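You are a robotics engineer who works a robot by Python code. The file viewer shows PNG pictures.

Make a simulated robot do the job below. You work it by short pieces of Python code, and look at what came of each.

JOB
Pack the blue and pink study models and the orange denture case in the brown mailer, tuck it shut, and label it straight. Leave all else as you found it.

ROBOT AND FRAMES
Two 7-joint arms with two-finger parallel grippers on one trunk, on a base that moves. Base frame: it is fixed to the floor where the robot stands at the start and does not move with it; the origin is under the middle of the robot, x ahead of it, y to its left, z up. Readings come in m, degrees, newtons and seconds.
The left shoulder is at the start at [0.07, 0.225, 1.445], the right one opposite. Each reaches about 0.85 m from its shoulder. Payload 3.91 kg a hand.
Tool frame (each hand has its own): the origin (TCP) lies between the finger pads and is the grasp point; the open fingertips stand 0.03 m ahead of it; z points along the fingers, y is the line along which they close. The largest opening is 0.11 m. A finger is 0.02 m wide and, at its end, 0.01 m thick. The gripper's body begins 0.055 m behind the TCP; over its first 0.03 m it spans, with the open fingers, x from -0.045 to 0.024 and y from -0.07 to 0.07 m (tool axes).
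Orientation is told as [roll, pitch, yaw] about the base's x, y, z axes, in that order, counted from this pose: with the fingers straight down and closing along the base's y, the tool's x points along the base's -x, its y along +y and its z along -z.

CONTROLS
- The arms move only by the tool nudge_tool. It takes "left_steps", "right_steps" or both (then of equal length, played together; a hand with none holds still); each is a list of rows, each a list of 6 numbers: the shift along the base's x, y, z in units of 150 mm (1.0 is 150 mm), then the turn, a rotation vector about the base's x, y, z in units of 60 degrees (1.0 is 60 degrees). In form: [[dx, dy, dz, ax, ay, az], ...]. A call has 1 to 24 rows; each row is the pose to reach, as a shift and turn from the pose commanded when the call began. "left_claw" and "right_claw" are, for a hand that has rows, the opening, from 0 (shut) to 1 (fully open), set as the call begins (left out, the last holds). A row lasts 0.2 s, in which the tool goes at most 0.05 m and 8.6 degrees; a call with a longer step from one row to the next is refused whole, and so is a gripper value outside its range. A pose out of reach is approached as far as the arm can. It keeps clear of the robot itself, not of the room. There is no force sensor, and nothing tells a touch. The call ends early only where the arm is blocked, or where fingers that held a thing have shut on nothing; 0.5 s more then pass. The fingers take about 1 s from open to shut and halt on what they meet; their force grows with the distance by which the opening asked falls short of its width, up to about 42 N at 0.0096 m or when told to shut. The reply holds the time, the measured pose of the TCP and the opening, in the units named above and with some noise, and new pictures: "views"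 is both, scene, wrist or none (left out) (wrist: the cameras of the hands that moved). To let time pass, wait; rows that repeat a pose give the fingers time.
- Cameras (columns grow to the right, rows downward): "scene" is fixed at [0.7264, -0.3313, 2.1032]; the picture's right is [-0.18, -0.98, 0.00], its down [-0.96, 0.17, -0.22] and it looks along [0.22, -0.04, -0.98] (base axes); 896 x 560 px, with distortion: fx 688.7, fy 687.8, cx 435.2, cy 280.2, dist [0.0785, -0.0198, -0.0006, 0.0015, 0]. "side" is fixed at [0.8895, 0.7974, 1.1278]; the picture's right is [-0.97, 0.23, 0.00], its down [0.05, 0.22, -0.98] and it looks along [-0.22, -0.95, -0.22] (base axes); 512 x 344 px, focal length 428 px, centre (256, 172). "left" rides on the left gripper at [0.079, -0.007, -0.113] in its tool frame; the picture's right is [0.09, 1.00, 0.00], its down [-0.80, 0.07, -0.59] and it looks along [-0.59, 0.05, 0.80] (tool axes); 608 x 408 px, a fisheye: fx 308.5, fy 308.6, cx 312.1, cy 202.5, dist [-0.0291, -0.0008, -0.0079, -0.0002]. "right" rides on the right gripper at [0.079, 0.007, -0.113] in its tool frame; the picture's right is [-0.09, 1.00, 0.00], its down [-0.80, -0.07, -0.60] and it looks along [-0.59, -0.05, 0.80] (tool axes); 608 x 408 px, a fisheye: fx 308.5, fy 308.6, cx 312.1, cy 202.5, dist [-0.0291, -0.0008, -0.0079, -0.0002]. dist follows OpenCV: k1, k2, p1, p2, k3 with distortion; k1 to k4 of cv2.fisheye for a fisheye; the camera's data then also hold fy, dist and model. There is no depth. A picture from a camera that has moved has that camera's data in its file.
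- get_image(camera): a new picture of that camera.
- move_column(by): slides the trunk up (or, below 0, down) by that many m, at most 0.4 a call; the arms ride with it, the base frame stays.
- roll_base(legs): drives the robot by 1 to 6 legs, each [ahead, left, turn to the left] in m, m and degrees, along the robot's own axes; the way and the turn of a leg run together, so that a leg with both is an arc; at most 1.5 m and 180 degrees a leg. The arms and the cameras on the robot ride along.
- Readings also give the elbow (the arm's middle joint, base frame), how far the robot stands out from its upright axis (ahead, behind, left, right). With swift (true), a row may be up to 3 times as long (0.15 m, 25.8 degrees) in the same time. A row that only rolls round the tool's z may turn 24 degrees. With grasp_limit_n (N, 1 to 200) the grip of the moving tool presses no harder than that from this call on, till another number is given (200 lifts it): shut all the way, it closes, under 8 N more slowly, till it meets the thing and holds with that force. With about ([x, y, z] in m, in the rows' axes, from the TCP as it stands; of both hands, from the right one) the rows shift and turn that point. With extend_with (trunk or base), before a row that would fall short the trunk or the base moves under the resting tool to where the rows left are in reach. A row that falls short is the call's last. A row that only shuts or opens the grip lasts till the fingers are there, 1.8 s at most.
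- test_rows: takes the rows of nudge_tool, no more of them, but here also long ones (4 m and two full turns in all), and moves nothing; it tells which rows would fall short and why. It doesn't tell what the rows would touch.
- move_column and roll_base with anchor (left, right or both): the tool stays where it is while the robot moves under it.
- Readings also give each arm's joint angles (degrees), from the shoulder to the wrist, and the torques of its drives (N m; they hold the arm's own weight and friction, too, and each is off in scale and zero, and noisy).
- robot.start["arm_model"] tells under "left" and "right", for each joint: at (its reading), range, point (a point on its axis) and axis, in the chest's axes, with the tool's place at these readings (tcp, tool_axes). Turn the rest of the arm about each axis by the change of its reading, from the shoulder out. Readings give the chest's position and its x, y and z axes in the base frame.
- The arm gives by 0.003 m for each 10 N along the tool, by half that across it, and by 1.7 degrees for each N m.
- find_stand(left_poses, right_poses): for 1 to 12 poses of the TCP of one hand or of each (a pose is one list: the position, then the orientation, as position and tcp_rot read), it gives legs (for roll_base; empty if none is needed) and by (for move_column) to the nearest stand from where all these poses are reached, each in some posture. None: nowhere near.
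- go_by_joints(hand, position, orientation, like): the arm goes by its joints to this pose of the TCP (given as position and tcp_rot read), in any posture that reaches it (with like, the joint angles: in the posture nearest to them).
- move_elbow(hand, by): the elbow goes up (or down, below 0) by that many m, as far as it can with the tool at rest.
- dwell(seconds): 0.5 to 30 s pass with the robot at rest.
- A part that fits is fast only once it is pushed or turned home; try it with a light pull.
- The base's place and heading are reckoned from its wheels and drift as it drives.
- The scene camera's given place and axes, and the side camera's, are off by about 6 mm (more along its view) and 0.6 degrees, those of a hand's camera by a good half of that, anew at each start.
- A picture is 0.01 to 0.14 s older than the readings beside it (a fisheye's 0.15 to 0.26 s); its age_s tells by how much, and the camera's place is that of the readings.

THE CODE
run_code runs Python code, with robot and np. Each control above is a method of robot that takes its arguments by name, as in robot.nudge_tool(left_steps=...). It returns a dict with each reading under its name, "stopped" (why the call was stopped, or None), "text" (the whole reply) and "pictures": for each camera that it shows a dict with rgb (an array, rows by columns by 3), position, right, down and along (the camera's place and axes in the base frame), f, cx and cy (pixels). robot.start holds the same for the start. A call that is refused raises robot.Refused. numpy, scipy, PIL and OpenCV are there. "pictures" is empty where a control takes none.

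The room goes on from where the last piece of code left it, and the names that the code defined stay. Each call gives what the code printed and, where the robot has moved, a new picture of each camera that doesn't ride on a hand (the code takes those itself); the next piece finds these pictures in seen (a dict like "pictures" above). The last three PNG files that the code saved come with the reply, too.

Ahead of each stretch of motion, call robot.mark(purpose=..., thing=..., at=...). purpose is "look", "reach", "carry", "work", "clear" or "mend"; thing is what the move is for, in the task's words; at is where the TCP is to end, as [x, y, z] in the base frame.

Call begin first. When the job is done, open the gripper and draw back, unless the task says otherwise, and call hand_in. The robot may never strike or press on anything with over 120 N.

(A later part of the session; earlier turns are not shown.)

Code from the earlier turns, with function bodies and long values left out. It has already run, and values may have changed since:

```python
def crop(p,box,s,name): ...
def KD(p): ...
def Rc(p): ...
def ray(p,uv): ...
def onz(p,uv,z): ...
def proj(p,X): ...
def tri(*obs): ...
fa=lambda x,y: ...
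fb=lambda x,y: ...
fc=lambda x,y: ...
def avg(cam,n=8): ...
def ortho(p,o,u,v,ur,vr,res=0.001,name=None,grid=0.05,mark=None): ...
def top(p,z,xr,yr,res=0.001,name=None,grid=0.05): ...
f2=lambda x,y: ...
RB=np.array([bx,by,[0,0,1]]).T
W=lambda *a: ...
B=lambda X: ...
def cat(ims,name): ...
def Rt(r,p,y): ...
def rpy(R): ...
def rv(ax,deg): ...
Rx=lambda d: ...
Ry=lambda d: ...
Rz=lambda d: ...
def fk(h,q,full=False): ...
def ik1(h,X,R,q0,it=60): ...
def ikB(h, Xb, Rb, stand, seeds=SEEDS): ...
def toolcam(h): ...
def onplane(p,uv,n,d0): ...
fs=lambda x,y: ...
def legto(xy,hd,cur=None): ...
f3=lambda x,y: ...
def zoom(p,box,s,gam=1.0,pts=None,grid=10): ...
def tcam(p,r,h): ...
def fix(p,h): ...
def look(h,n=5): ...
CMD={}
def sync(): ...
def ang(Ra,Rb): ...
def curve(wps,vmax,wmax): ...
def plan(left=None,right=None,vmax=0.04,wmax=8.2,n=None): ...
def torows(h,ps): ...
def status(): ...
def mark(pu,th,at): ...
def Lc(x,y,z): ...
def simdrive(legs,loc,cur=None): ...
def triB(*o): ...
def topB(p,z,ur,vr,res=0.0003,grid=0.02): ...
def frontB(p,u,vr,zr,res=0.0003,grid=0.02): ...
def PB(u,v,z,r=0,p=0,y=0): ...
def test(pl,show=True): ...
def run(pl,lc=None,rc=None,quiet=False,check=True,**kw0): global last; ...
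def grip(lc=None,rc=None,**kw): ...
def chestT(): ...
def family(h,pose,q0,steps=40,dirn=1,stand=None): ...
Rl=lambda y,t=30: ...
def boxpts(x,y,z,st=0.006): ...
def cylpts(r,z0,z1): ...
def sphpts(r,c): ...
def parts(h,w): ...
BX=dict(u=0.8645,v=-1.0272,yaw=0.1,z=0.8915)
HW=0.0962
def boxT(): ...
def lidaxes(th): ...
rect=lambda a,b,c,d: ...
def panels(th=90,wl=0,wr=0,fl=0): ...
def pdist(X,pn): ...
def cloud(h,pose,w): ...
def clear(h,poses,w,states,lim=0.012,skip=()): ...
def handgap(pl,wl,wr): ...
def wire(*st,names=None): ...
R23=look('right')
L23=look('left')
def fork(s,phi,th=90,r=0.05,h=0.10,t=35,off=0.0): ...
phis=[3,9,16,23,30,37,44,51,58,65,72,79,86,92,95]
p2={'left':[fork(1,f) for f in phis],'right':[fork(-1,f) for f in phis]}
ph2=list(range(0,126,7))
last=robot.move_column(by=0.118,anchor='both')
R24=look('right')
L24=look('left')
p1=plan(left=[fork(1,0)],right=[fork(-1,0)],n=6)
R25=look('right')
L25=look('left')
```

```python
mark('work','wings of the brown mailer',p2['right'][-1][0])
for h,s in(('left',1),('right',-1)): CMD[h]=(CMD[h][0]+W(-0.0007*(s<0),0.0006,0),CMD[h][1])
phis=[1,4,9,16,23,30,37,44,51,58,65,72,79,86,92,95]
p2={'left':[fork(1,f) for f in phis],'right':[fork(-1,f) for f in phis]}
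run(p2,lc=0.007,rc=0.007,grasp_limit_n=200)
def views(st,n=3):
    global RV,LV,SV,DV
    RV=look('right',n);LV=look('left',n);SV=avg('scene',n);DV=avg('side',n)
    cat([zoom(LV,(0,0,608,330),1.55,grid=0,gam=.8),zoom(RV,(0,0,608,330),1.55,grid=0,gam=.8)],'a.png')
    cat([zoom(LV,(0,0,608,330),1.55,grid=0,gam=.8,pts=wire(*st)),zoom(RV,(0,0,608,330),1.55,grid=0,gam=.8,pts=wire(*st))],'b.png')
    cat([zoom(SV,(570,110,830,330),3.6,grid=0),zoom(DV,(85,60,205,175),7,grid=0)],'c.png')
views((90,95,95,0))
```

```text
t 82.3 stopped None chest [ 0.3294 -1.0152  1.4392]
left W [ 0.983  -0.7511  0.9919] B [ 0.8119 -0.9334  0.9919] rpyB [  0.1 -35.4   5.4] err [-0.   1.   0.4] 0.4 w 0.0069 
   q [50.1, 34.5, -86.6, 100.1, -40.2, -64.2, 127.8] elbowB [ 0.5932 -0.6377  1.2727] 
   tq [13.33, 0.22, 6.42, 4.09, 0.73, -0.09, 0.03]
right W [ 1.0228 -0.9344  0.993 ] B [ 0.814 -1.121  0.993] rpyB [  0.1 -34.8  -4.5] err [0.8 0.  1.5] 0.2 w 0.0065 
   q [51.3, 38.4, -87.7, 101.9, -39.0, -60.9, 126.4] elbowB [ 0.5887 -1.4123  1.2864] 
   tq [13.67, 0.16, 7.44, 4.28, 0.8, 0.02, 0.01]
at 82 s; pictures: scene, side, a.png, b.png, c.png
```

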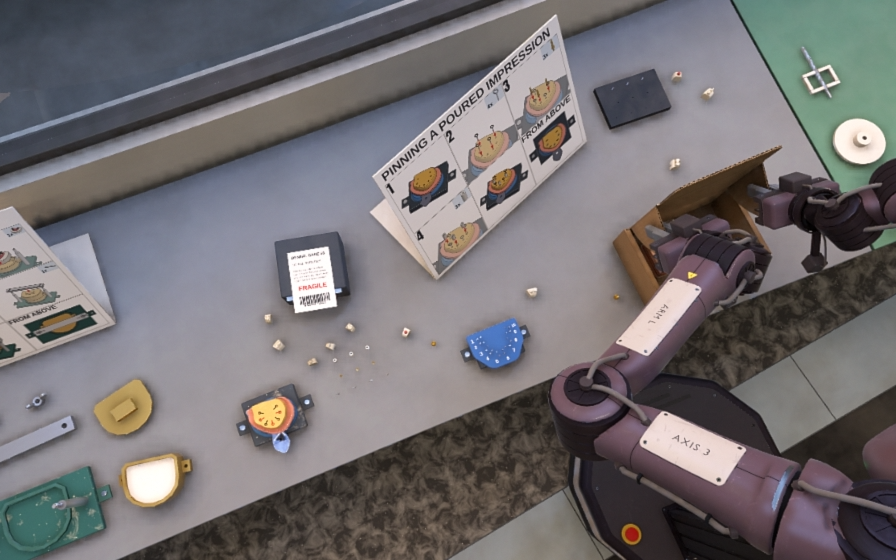

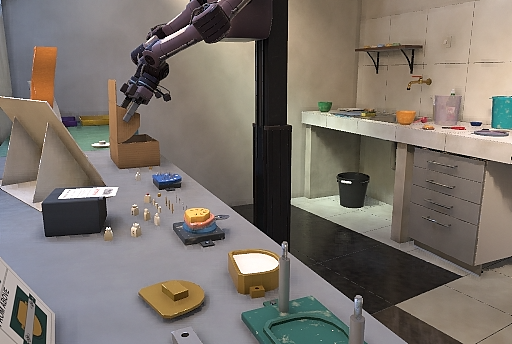

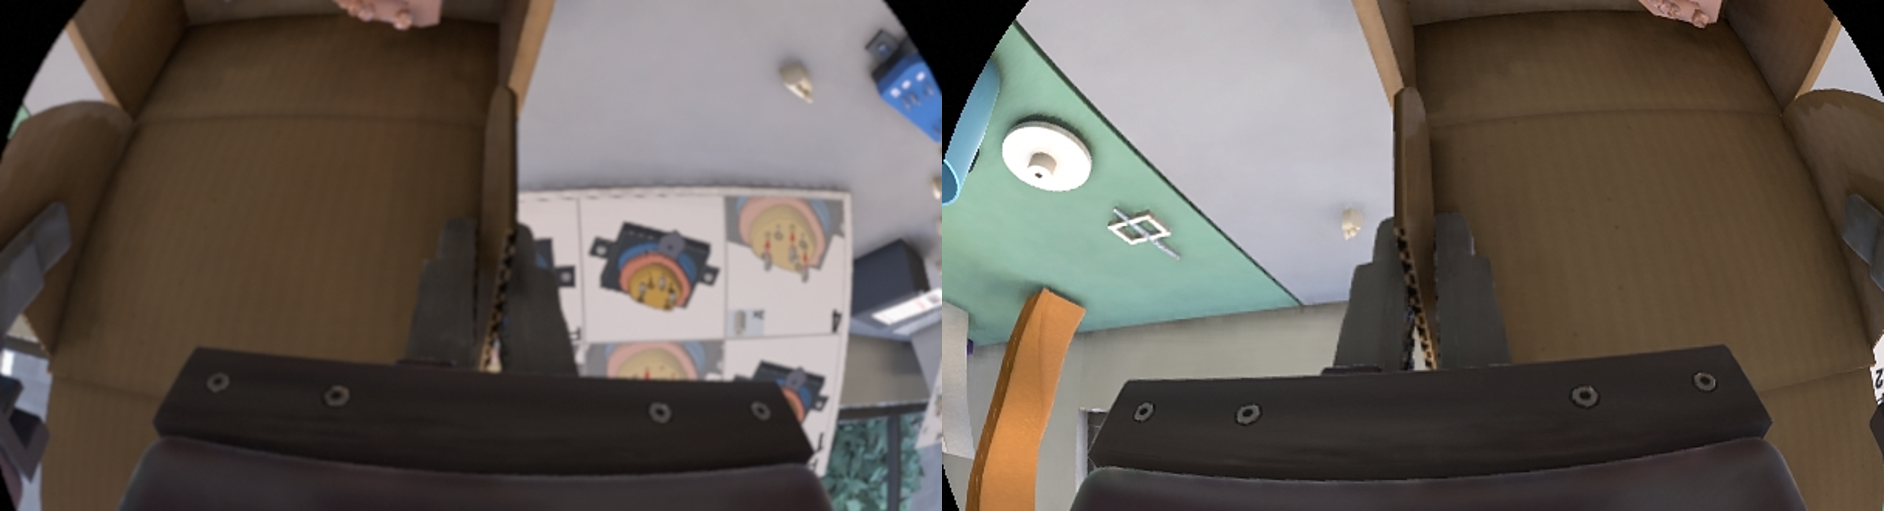

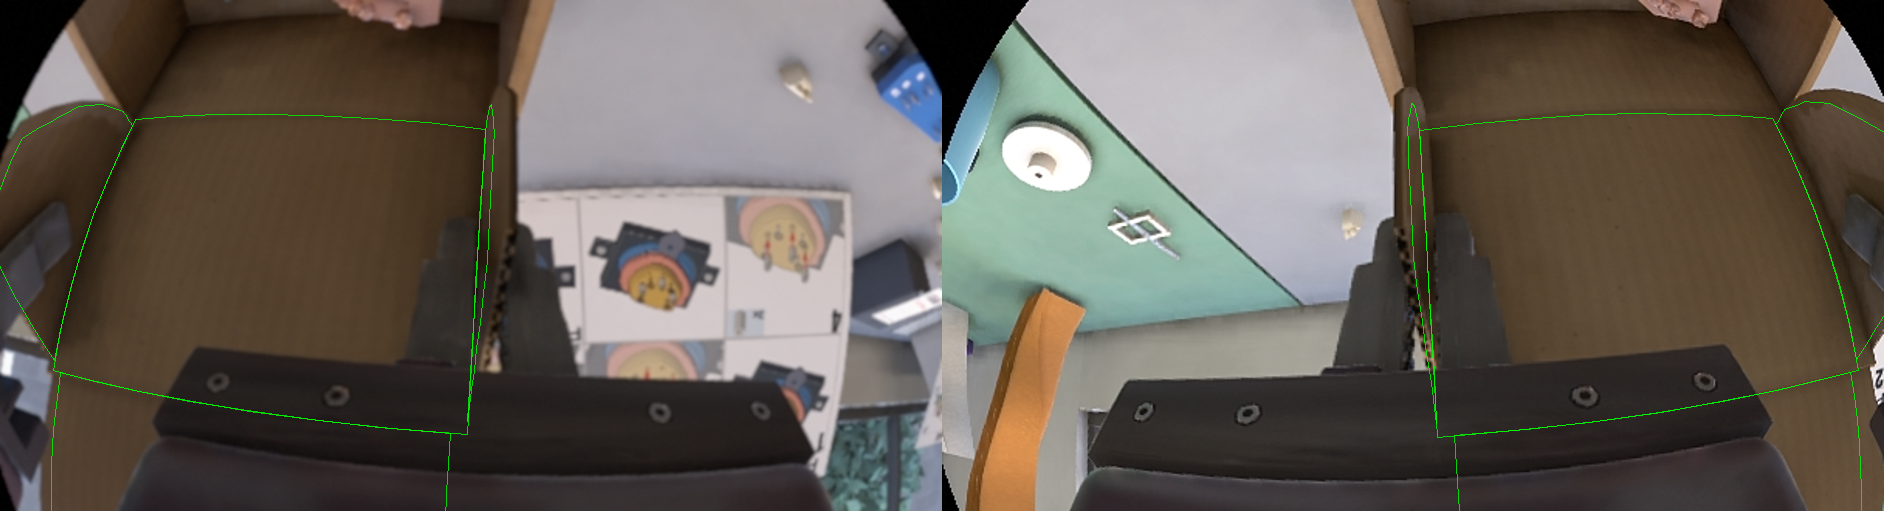

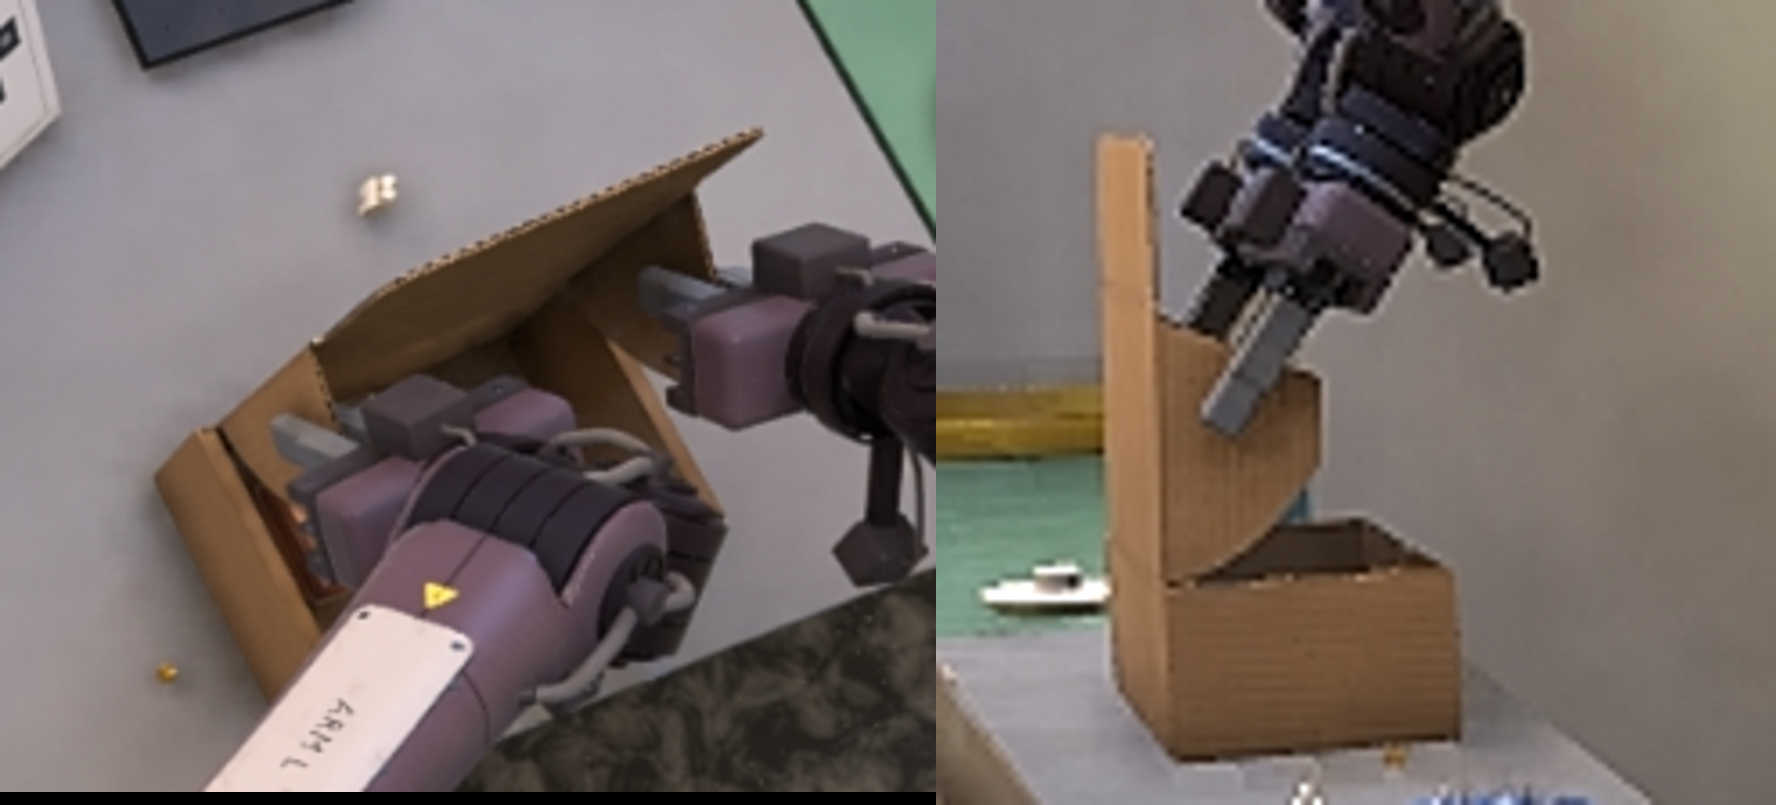

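```python
RV0,LV0,SV0=RV,LV,SV
grip(rc=0.09)
views((90,92,75,0))
```

```text
t 83.4 stopped None chest [ 0.3297 -1.0149  1.4391]
left W [ 0.9833 -0.7509  0.9918] B [ 0.8122 -0.9333  0.9918] rpyB [  0.1 -35.4   5.4] err [0.3 1.2 0.3] 0.4 w 0.0066 
   q [50.1, 34.4, -86.6, 100.1, -40.3, -64.2, 127.8] elbowB [ 0.5932 -0.6377  1.2727] 
   tq [12.76, 0.71, 5.96, 4.57, 0.72, -0.11, 0.05]
right W [ 1.0219 -0.9335  0.9926] B [ 0.8133 -1.1199  0.9926] rpyB [  0.  -34.9  -4.3] err [-0.1  0.9  1.1] 0.3 w 0.0905 
   q [51.4, 38.4, -88.0, 101.9, -38.5, -61.0, 126.0] elbowB [ 0.5887 -1.4123  1.2864] 
   tq [13.35, 1.54, 7.76, 4.36, 0.73, -0.26, 0.04]
at 83 s; pictures: scene, side, a.png, b.png, c.png
```

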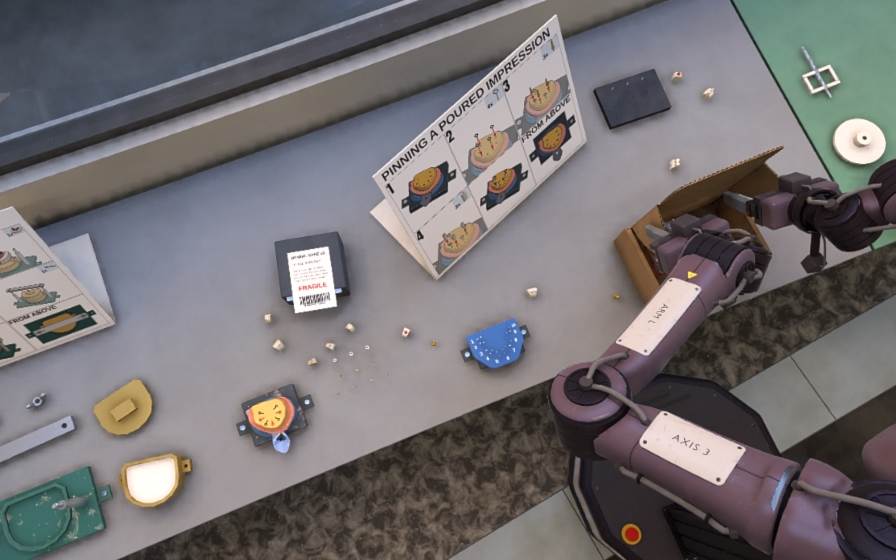

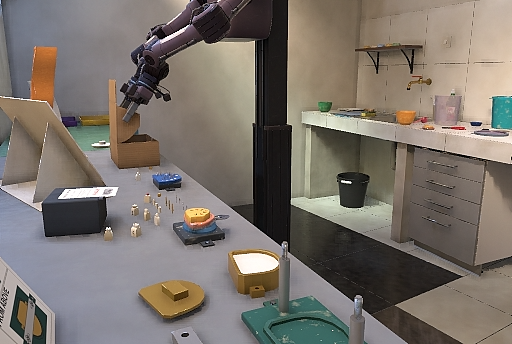

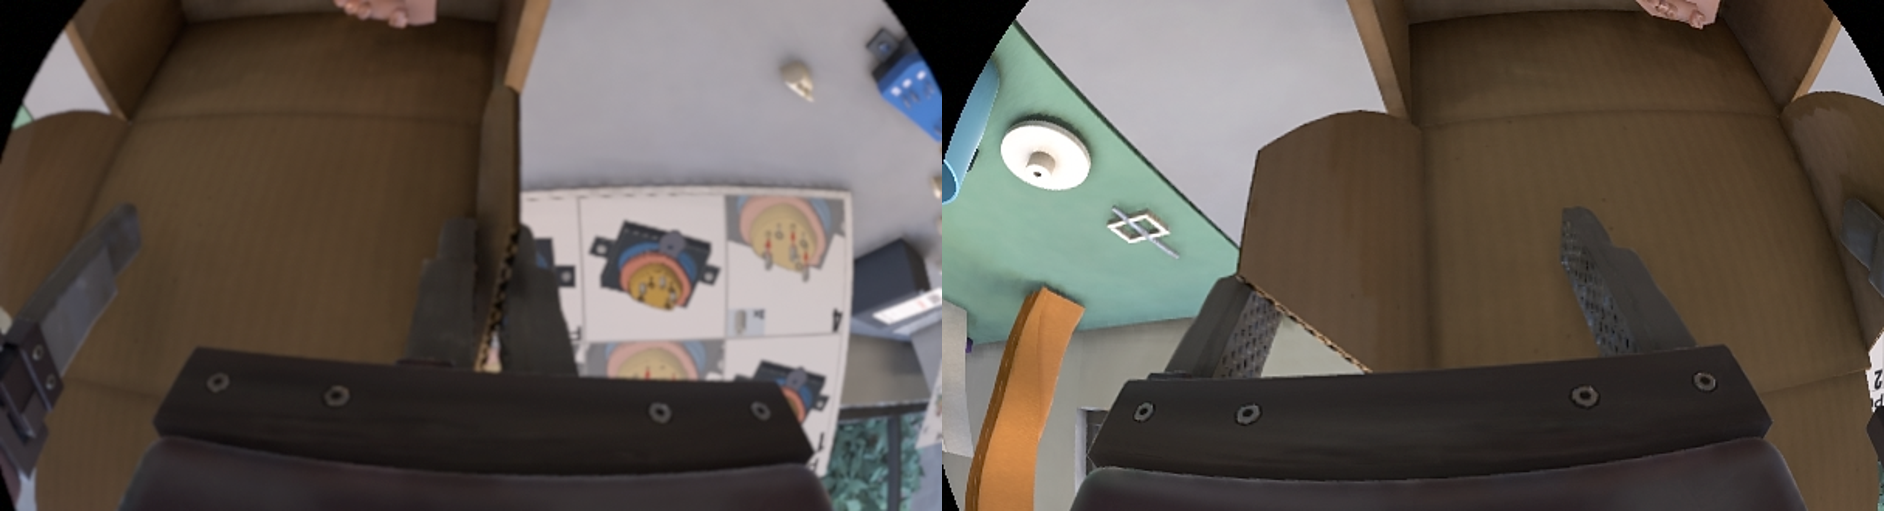

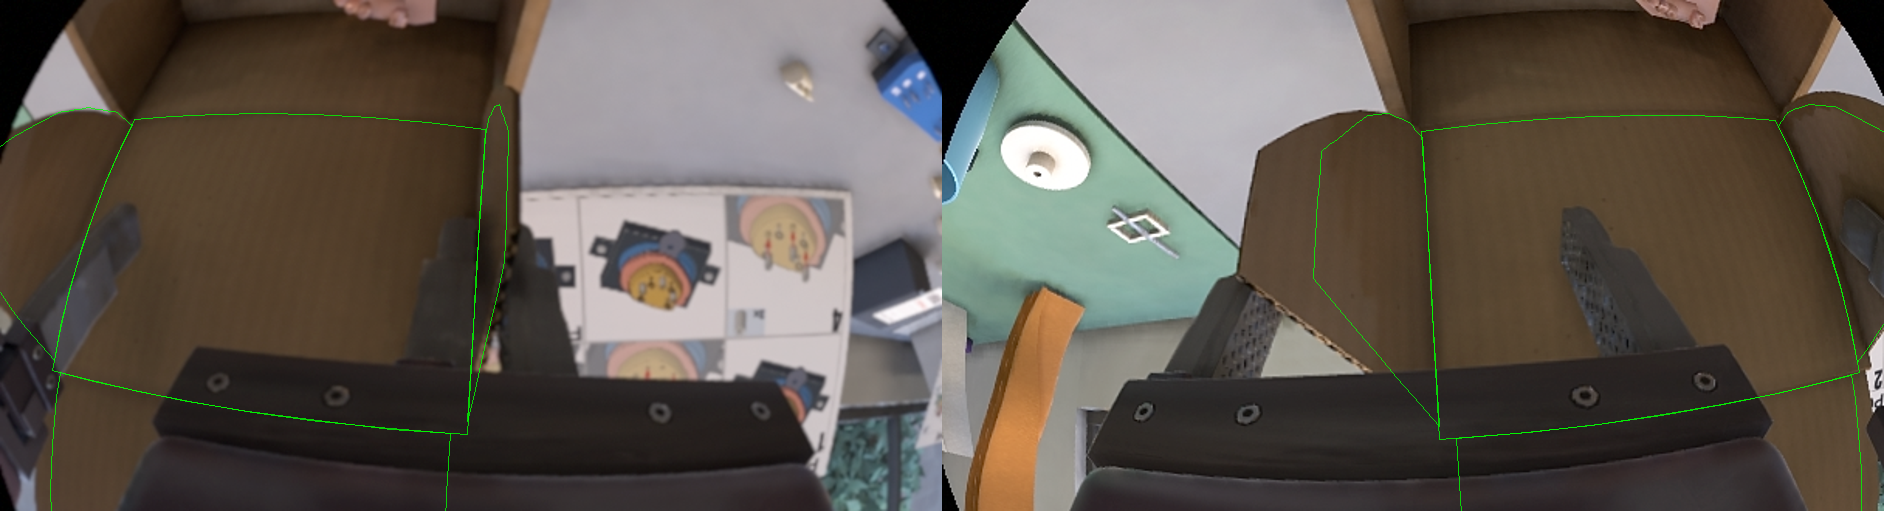

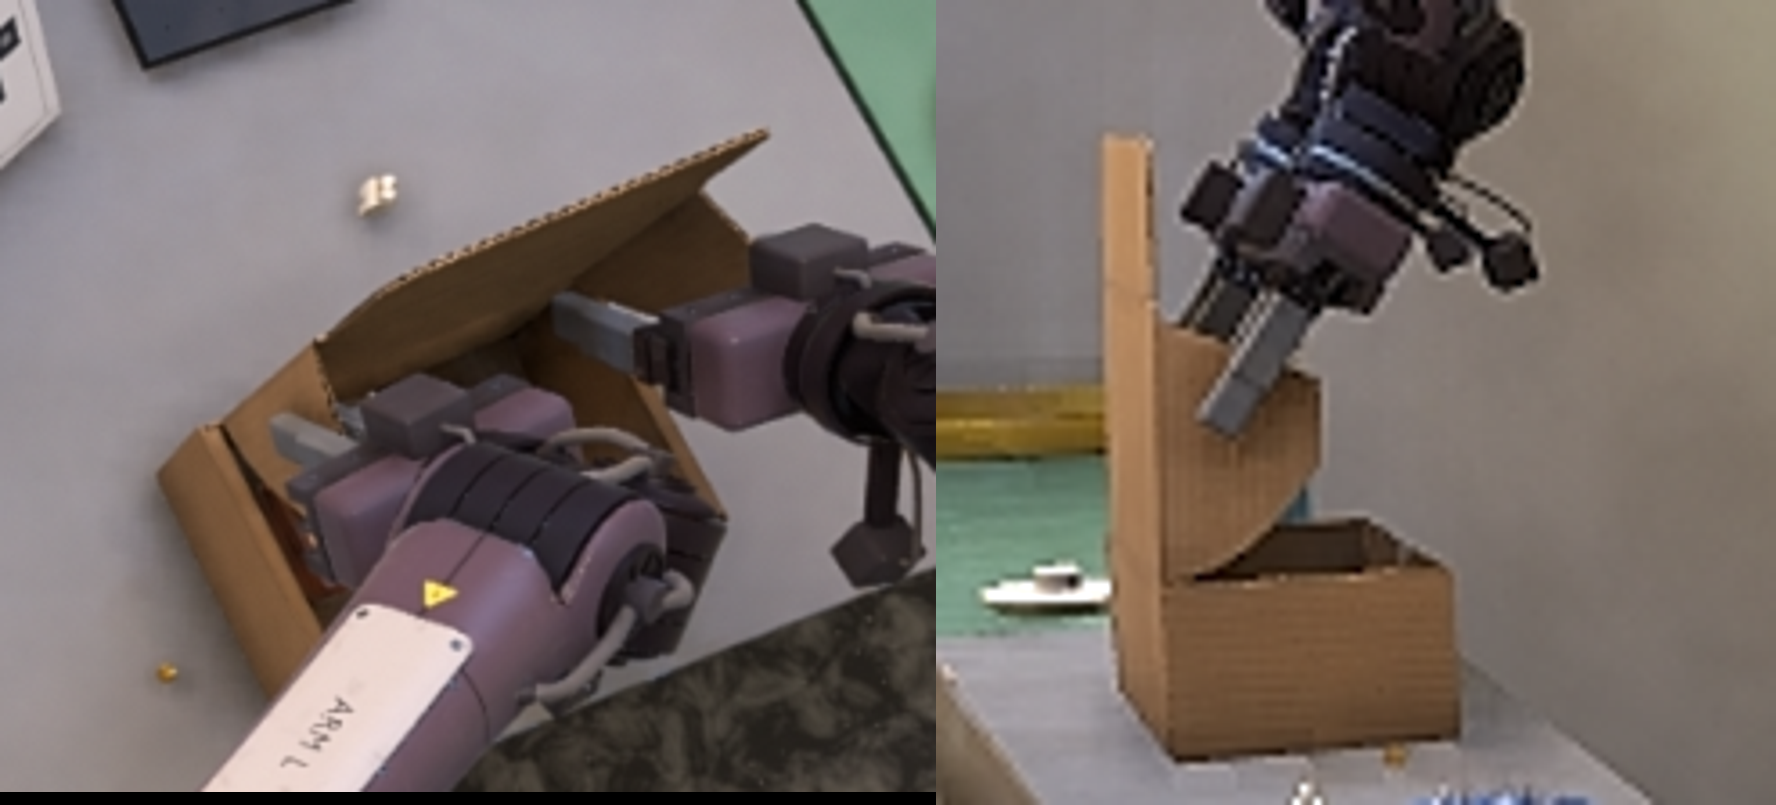

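```python
RV=look('right',6)
zoom(RV,(120,50,340,260),5,gam=.6).save('a.png')
def wingview(p,s,phi,th=90):
    o,e1,e2,_=panels(th,phi,phi,0)['wl' if s>0 else 'wr']
    return ortho(p,W(o),W(e1),W(e2),(-.02,.1),(.16,-.02),0.0002,None,0.01)
cat([wingview(RV,-1,f) for f in(56,60,64)],'b.png')
for f in (54,57,60,63): clear('right',[CMD['right']],.0905,(90,92,f,0),.02)
```

```text
right near: {('f-', 'wr'): (-0.0014, 0)}
right near: {('f-', 'wr'): (-0.0004, 0)}
right near: {('f-', 'wr'): (0.0024, 0)}
right near: {('f-', 'wr'): (0.0057, 0)}
at 83 s; pictures: a.png, b.png
```

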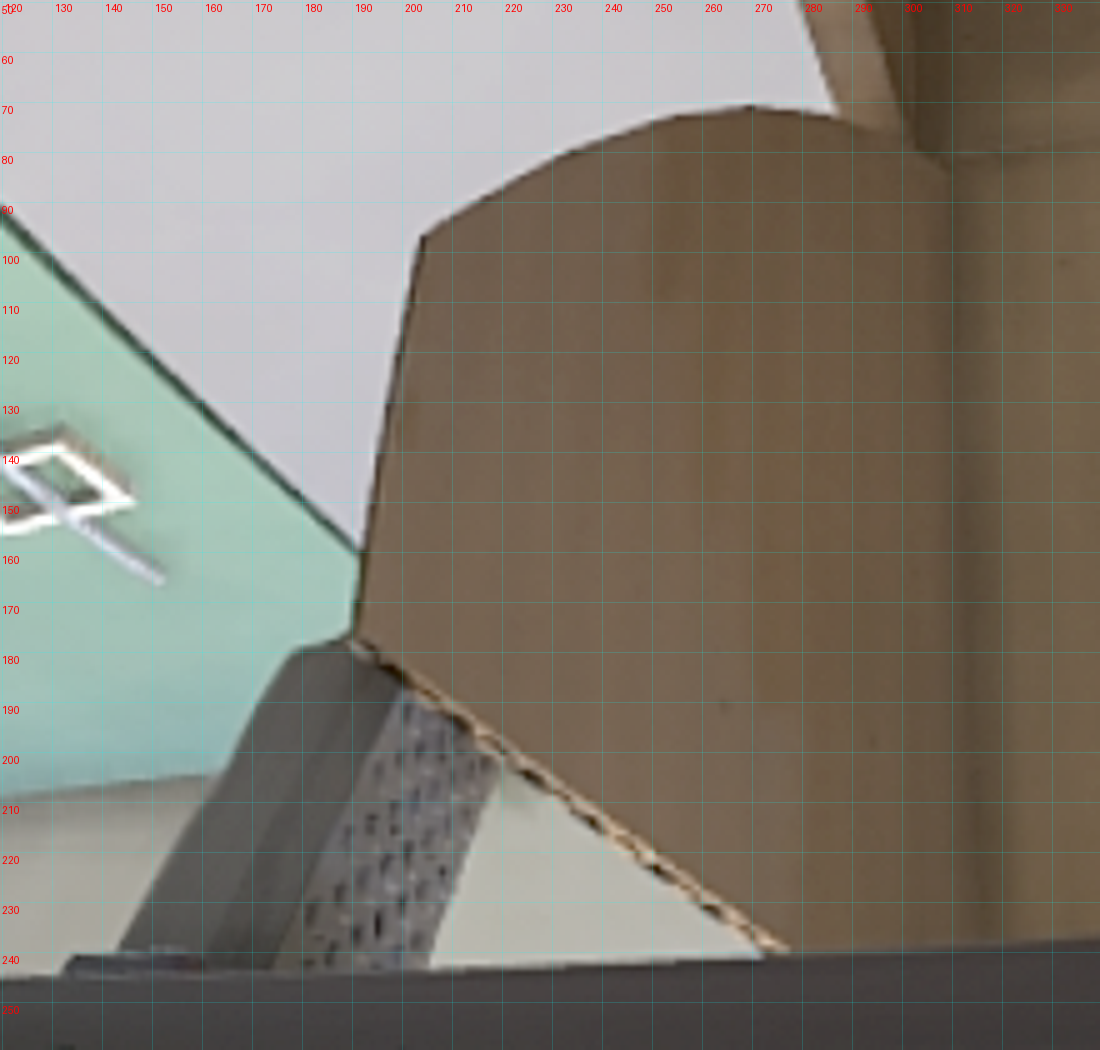

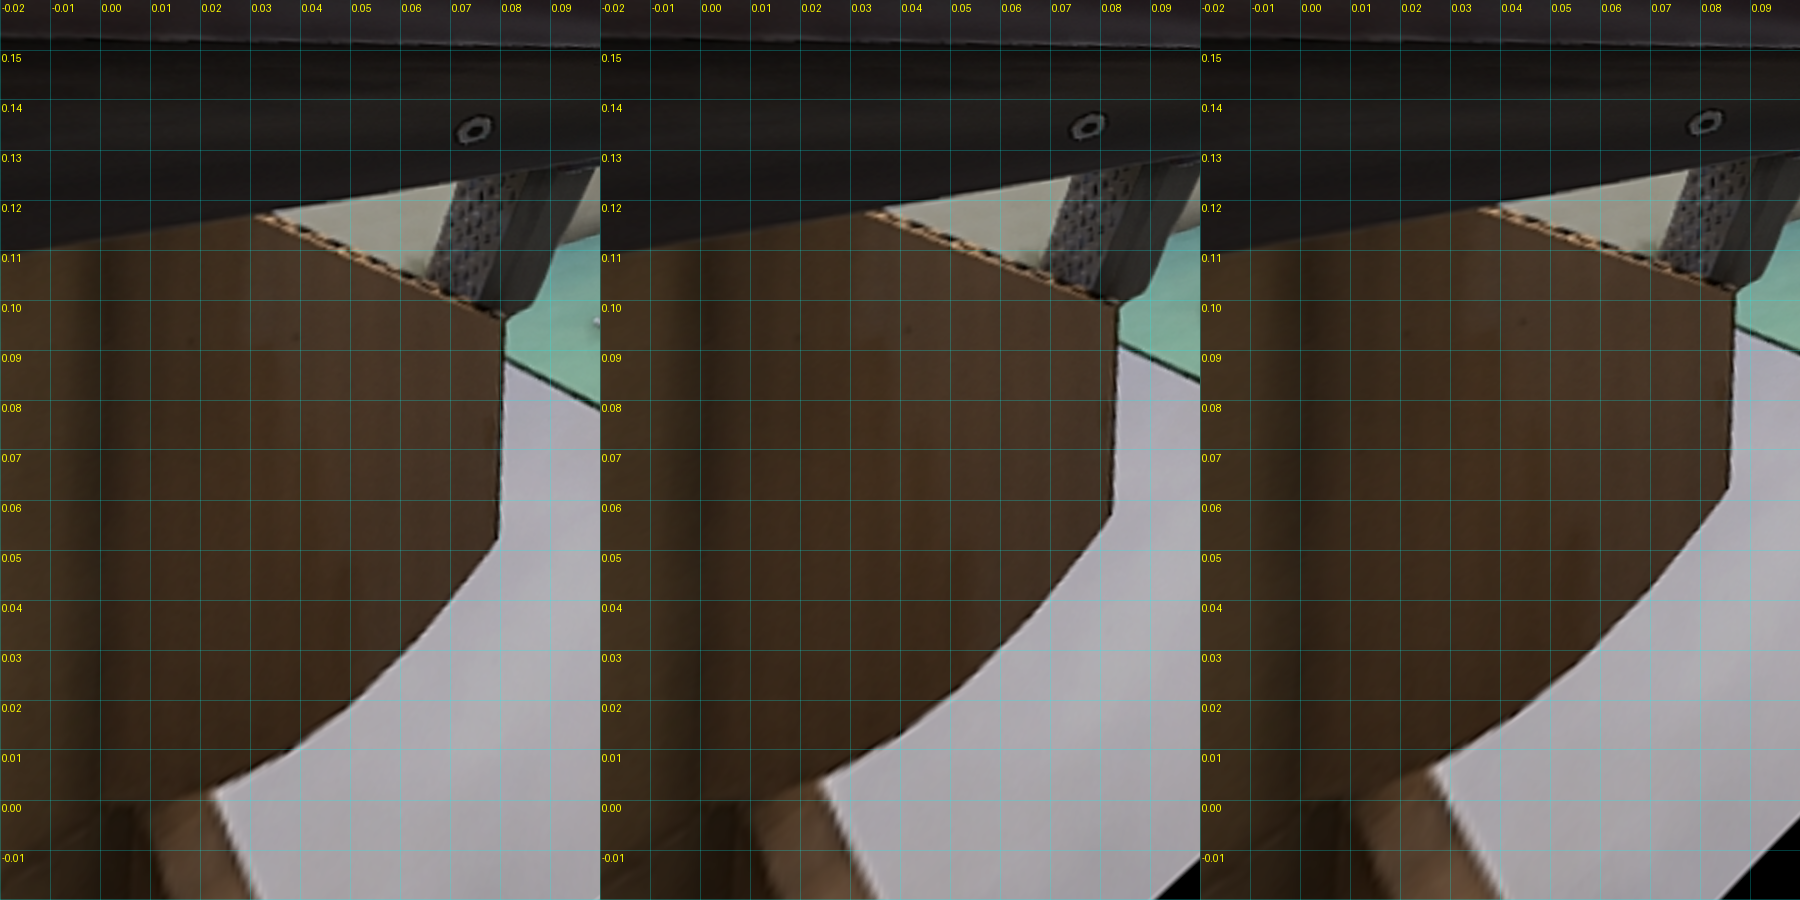

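```python
WING=np.array([(0,.001),(.022,.004),(.038,.011),(.05,.020),(.065,.036),(.080,.055),(.080,.098),(0,.132)]);FF=0.080
BX.update(u=0.8640,v=-1.0276,yaw=0.6)
run({'left':[fork(1,f) for f in(94.6,94.2,93.8,93.4,93)],'right':[fork(-1,f) for f in(94.6,94.2,93.8,93.4,93)]},lc=0.002,rc=0.002)
views((90,93,93,0))
ths=[88,83,77,71,65,59,54,50,48]
p3={'left':[fork(1,93,t) for t in ths],'right':[fork(-1,93,t) for t in ths]}
test(p3);handgap(p3,.003,.003);clear('left',p3['left'],.003,[(t,93,93,0) for t in ths],.025)
```

```text
t 84.9 stopped None chest [ 0.3293 -1.0151  1.4393]
left W [ 0.9834 -0.7507  0.9922] B [ 0.8124 -0.9331  0.9922] rpyB [ -0.1 -35.2   3.5] err [0.7 0.2 0.7] 0.3 w 0.0022 
   q [51.1, 35.3, -87.9, 100.6, -38.9, -62.4, 126.1] elbowB [ 0.5915 -0.6353  1.2785] 
   tq [12.06, 2.0, 5.17, 3.74, 0.67, -0.32, 0.07]
right W [ 1.0233 -0.9359  0.9925] B [ 0.8142 -1.1225  0.9925] rpyB [  0.1 -34.6  -2.5] err [0.5 0.7 1. ] 0.4 w 0.0021 
   q [53.2, 39.2, -90.1, 102.3, -37.5, -58.9, 125.0] elbowB [ 0.5915 -1.4173  1.2914] 
   tq [14.68, 2.25, 7.91, 3.74, 0.8, -0.45, 0.03]
9 rows: every row is in reach
hand gap 0.063 row 6
left near: {('f+', 'wl'): (0.0016, 8), ('f-', 'lid'): (0.0246, 0), ('f-', 'wl'): (-0.0014, 0), ('f+', 'sl'): (0.0228, 8), ('f+', 'sli'): (0.023, 8), ('f-', 'sli'): (0.0243, 8)}
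at 85 s; pictures: scene, side, a.png, b.png, c.png
```

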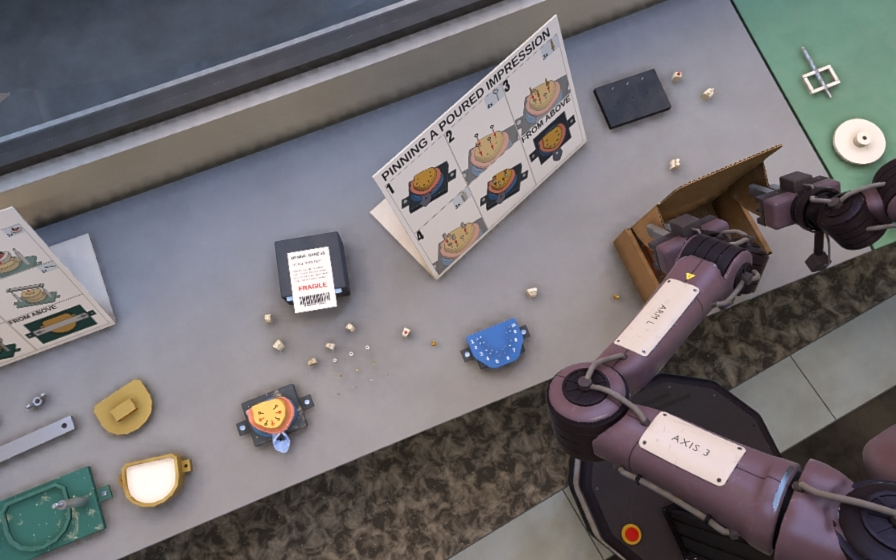

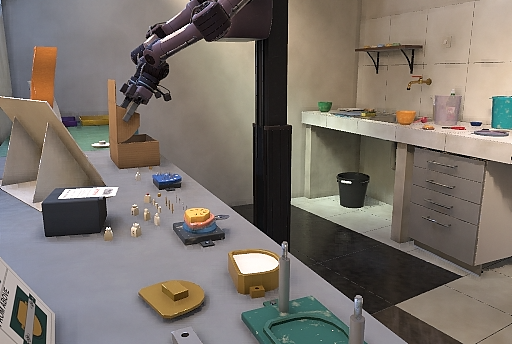

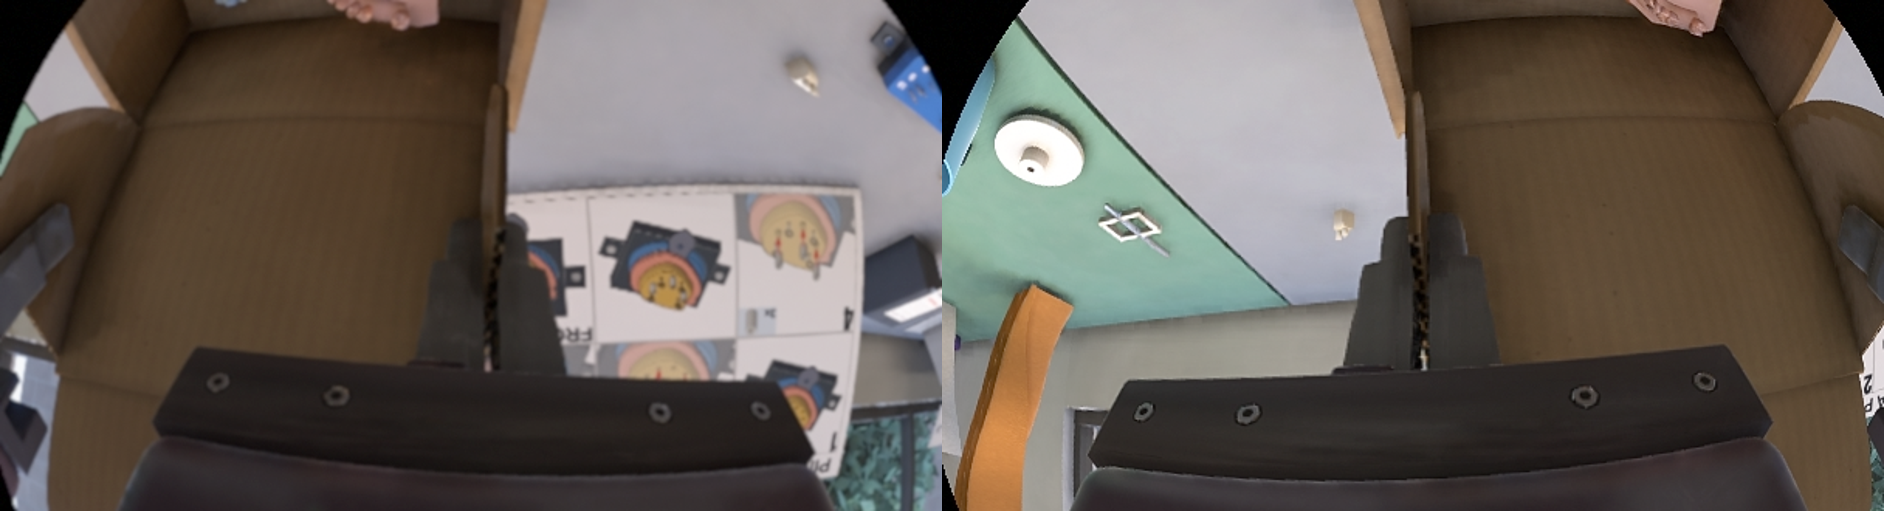

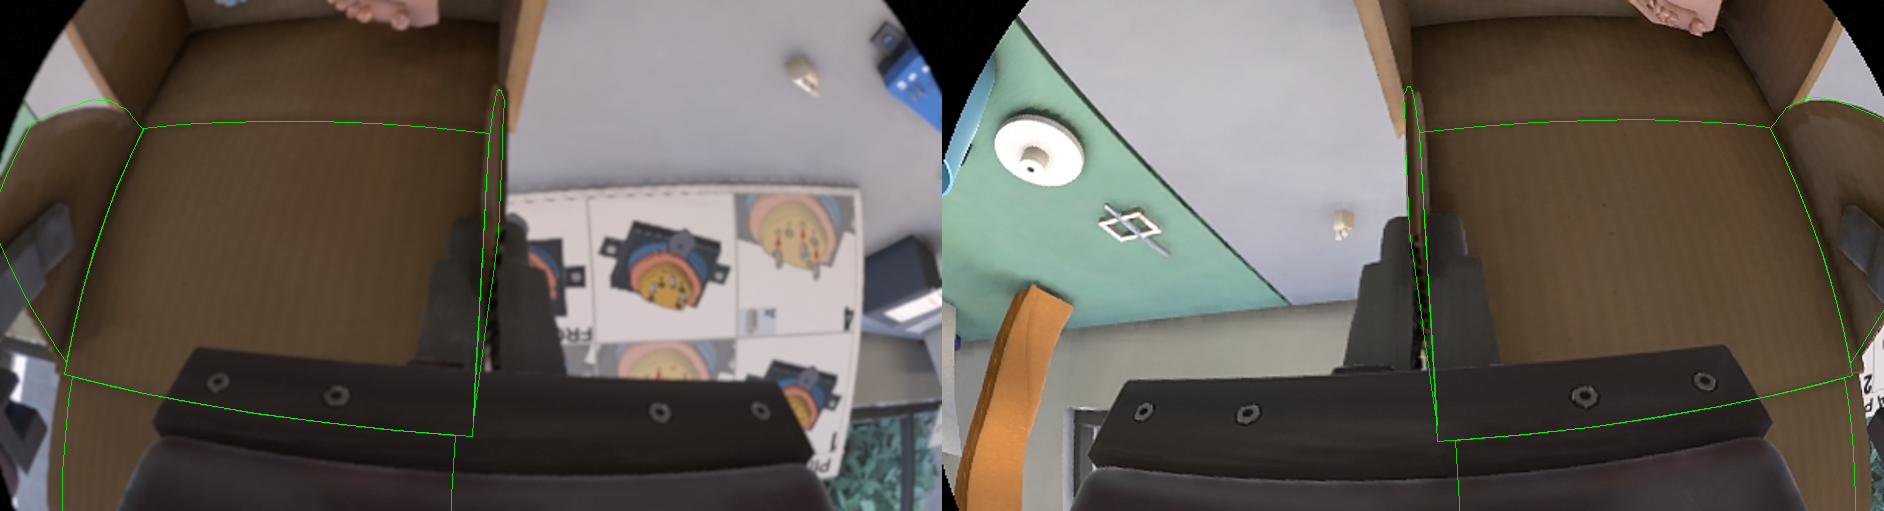

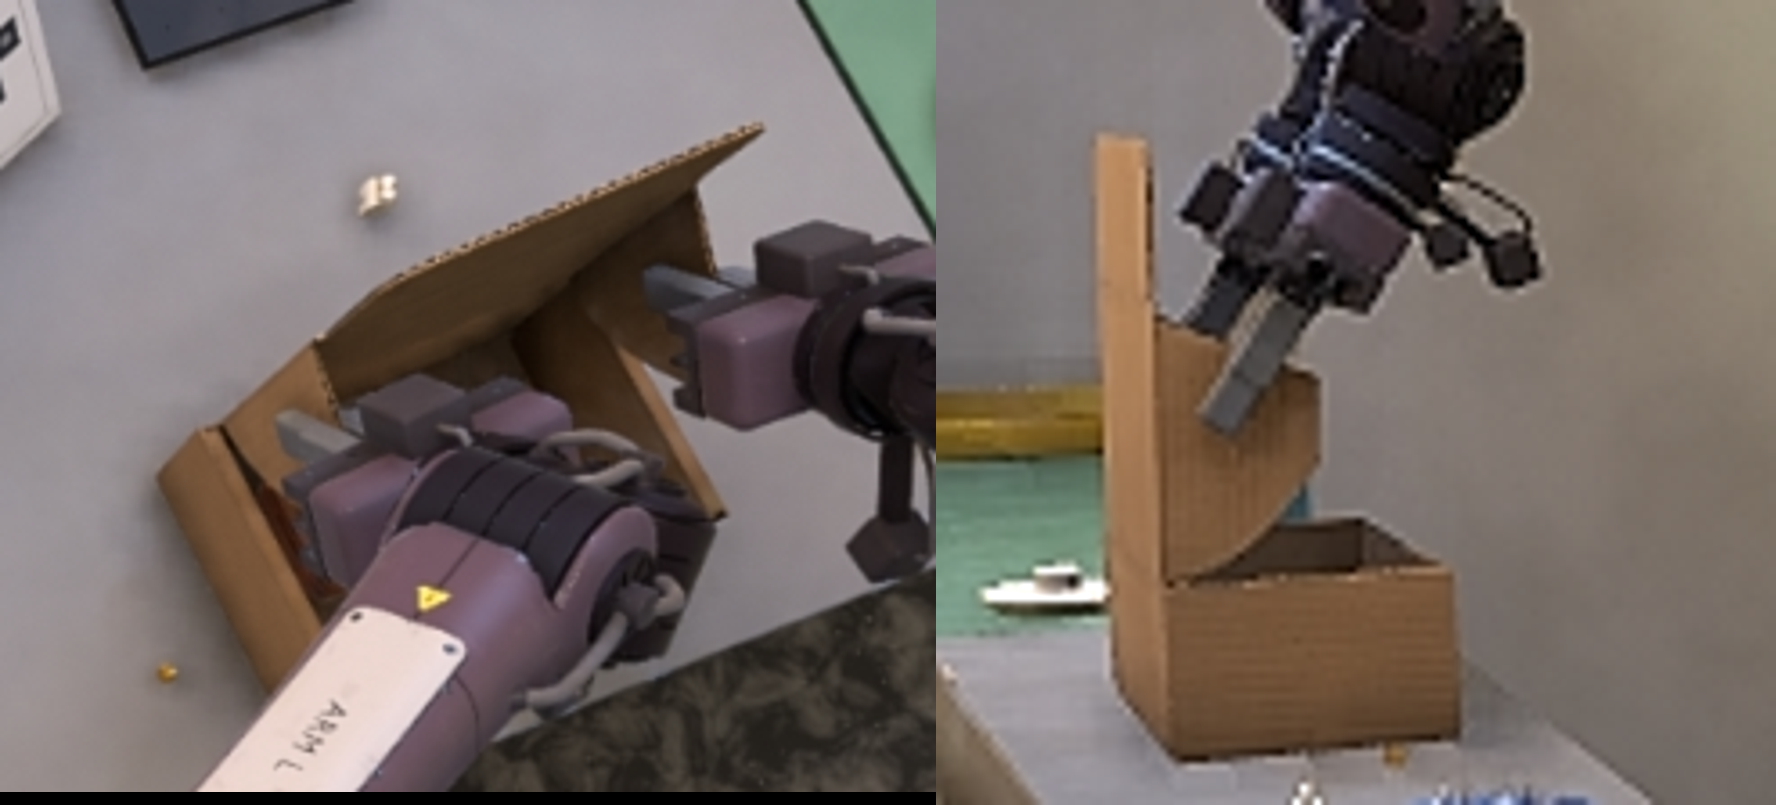

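```python
HW=0.0968
ths=[88,83,77,71,65,59,53,47,43,41]
p3={'left':[fork(1,93,t) for t in ths],'right':[fork(-1,93,t) for t in ths]}
clear('left',p3['left'],.003,[(t,93,93,0) for t in ths],.025)
mark('work','lid of the brown mailer',p3['right'][-1][0])
run(p3)
views((42,93,93,0))
```

```text
left near: {('f+', 'wl'): (0.0016, 9), ('f-', 'lid'): (0.0246, 0), ('f-', 'wl'): (-0.0014, 0), ('f+', 'sl'): (0.013, 9), ('f+', 'sli'): (0.0132, 9), ('f-', 'sl'): (0.0179, 9), ('f-', 'sli'): (0.0149, 9), ('f+', 'front'): (0.0186, 9), ('f-', 'front'): (0.0192, 9)}
t 91.7 stopped None chest [ 0.3255 -1.0165  1.4379]
left W [ 0.9273 -0.7617  0.9222] B [ 0.7552 -0.9326  0.9222] rpyB [-21.1 -83.9  23.2] err [1.2 0.8 3.9] 0.5 w 0.0022 
   q [-11.3, 5.7, -46.3, 69.1, 52.2, 18.9, 24.7] elbowB [ 0.3481 -0.7775  1.1429] 
   tq [1.29, -0.46, 0.56, 3.19, 0.73, -0.59, 0.18]
right W [ 0.9647 -0.9479  0.919 ] B [ 0.7544 -1.1225  0.919 ] rpyB [ 16.8 -83.8 -17.8] err [-1.7  1.5  0.7] 0.6 w 0.0021 
   q [-15.6, 6.4, -38.1, 73.0, 43.4, 22.4, 20.2] elbowB [ 0.327  -1.2638  1.1455] 
   tq [4.0, -1.57, 2.01, 7.24, 1.96, 0.71, 0.07]
at 92 s; pictures: scene, side, a.png, b.png, c.png
```

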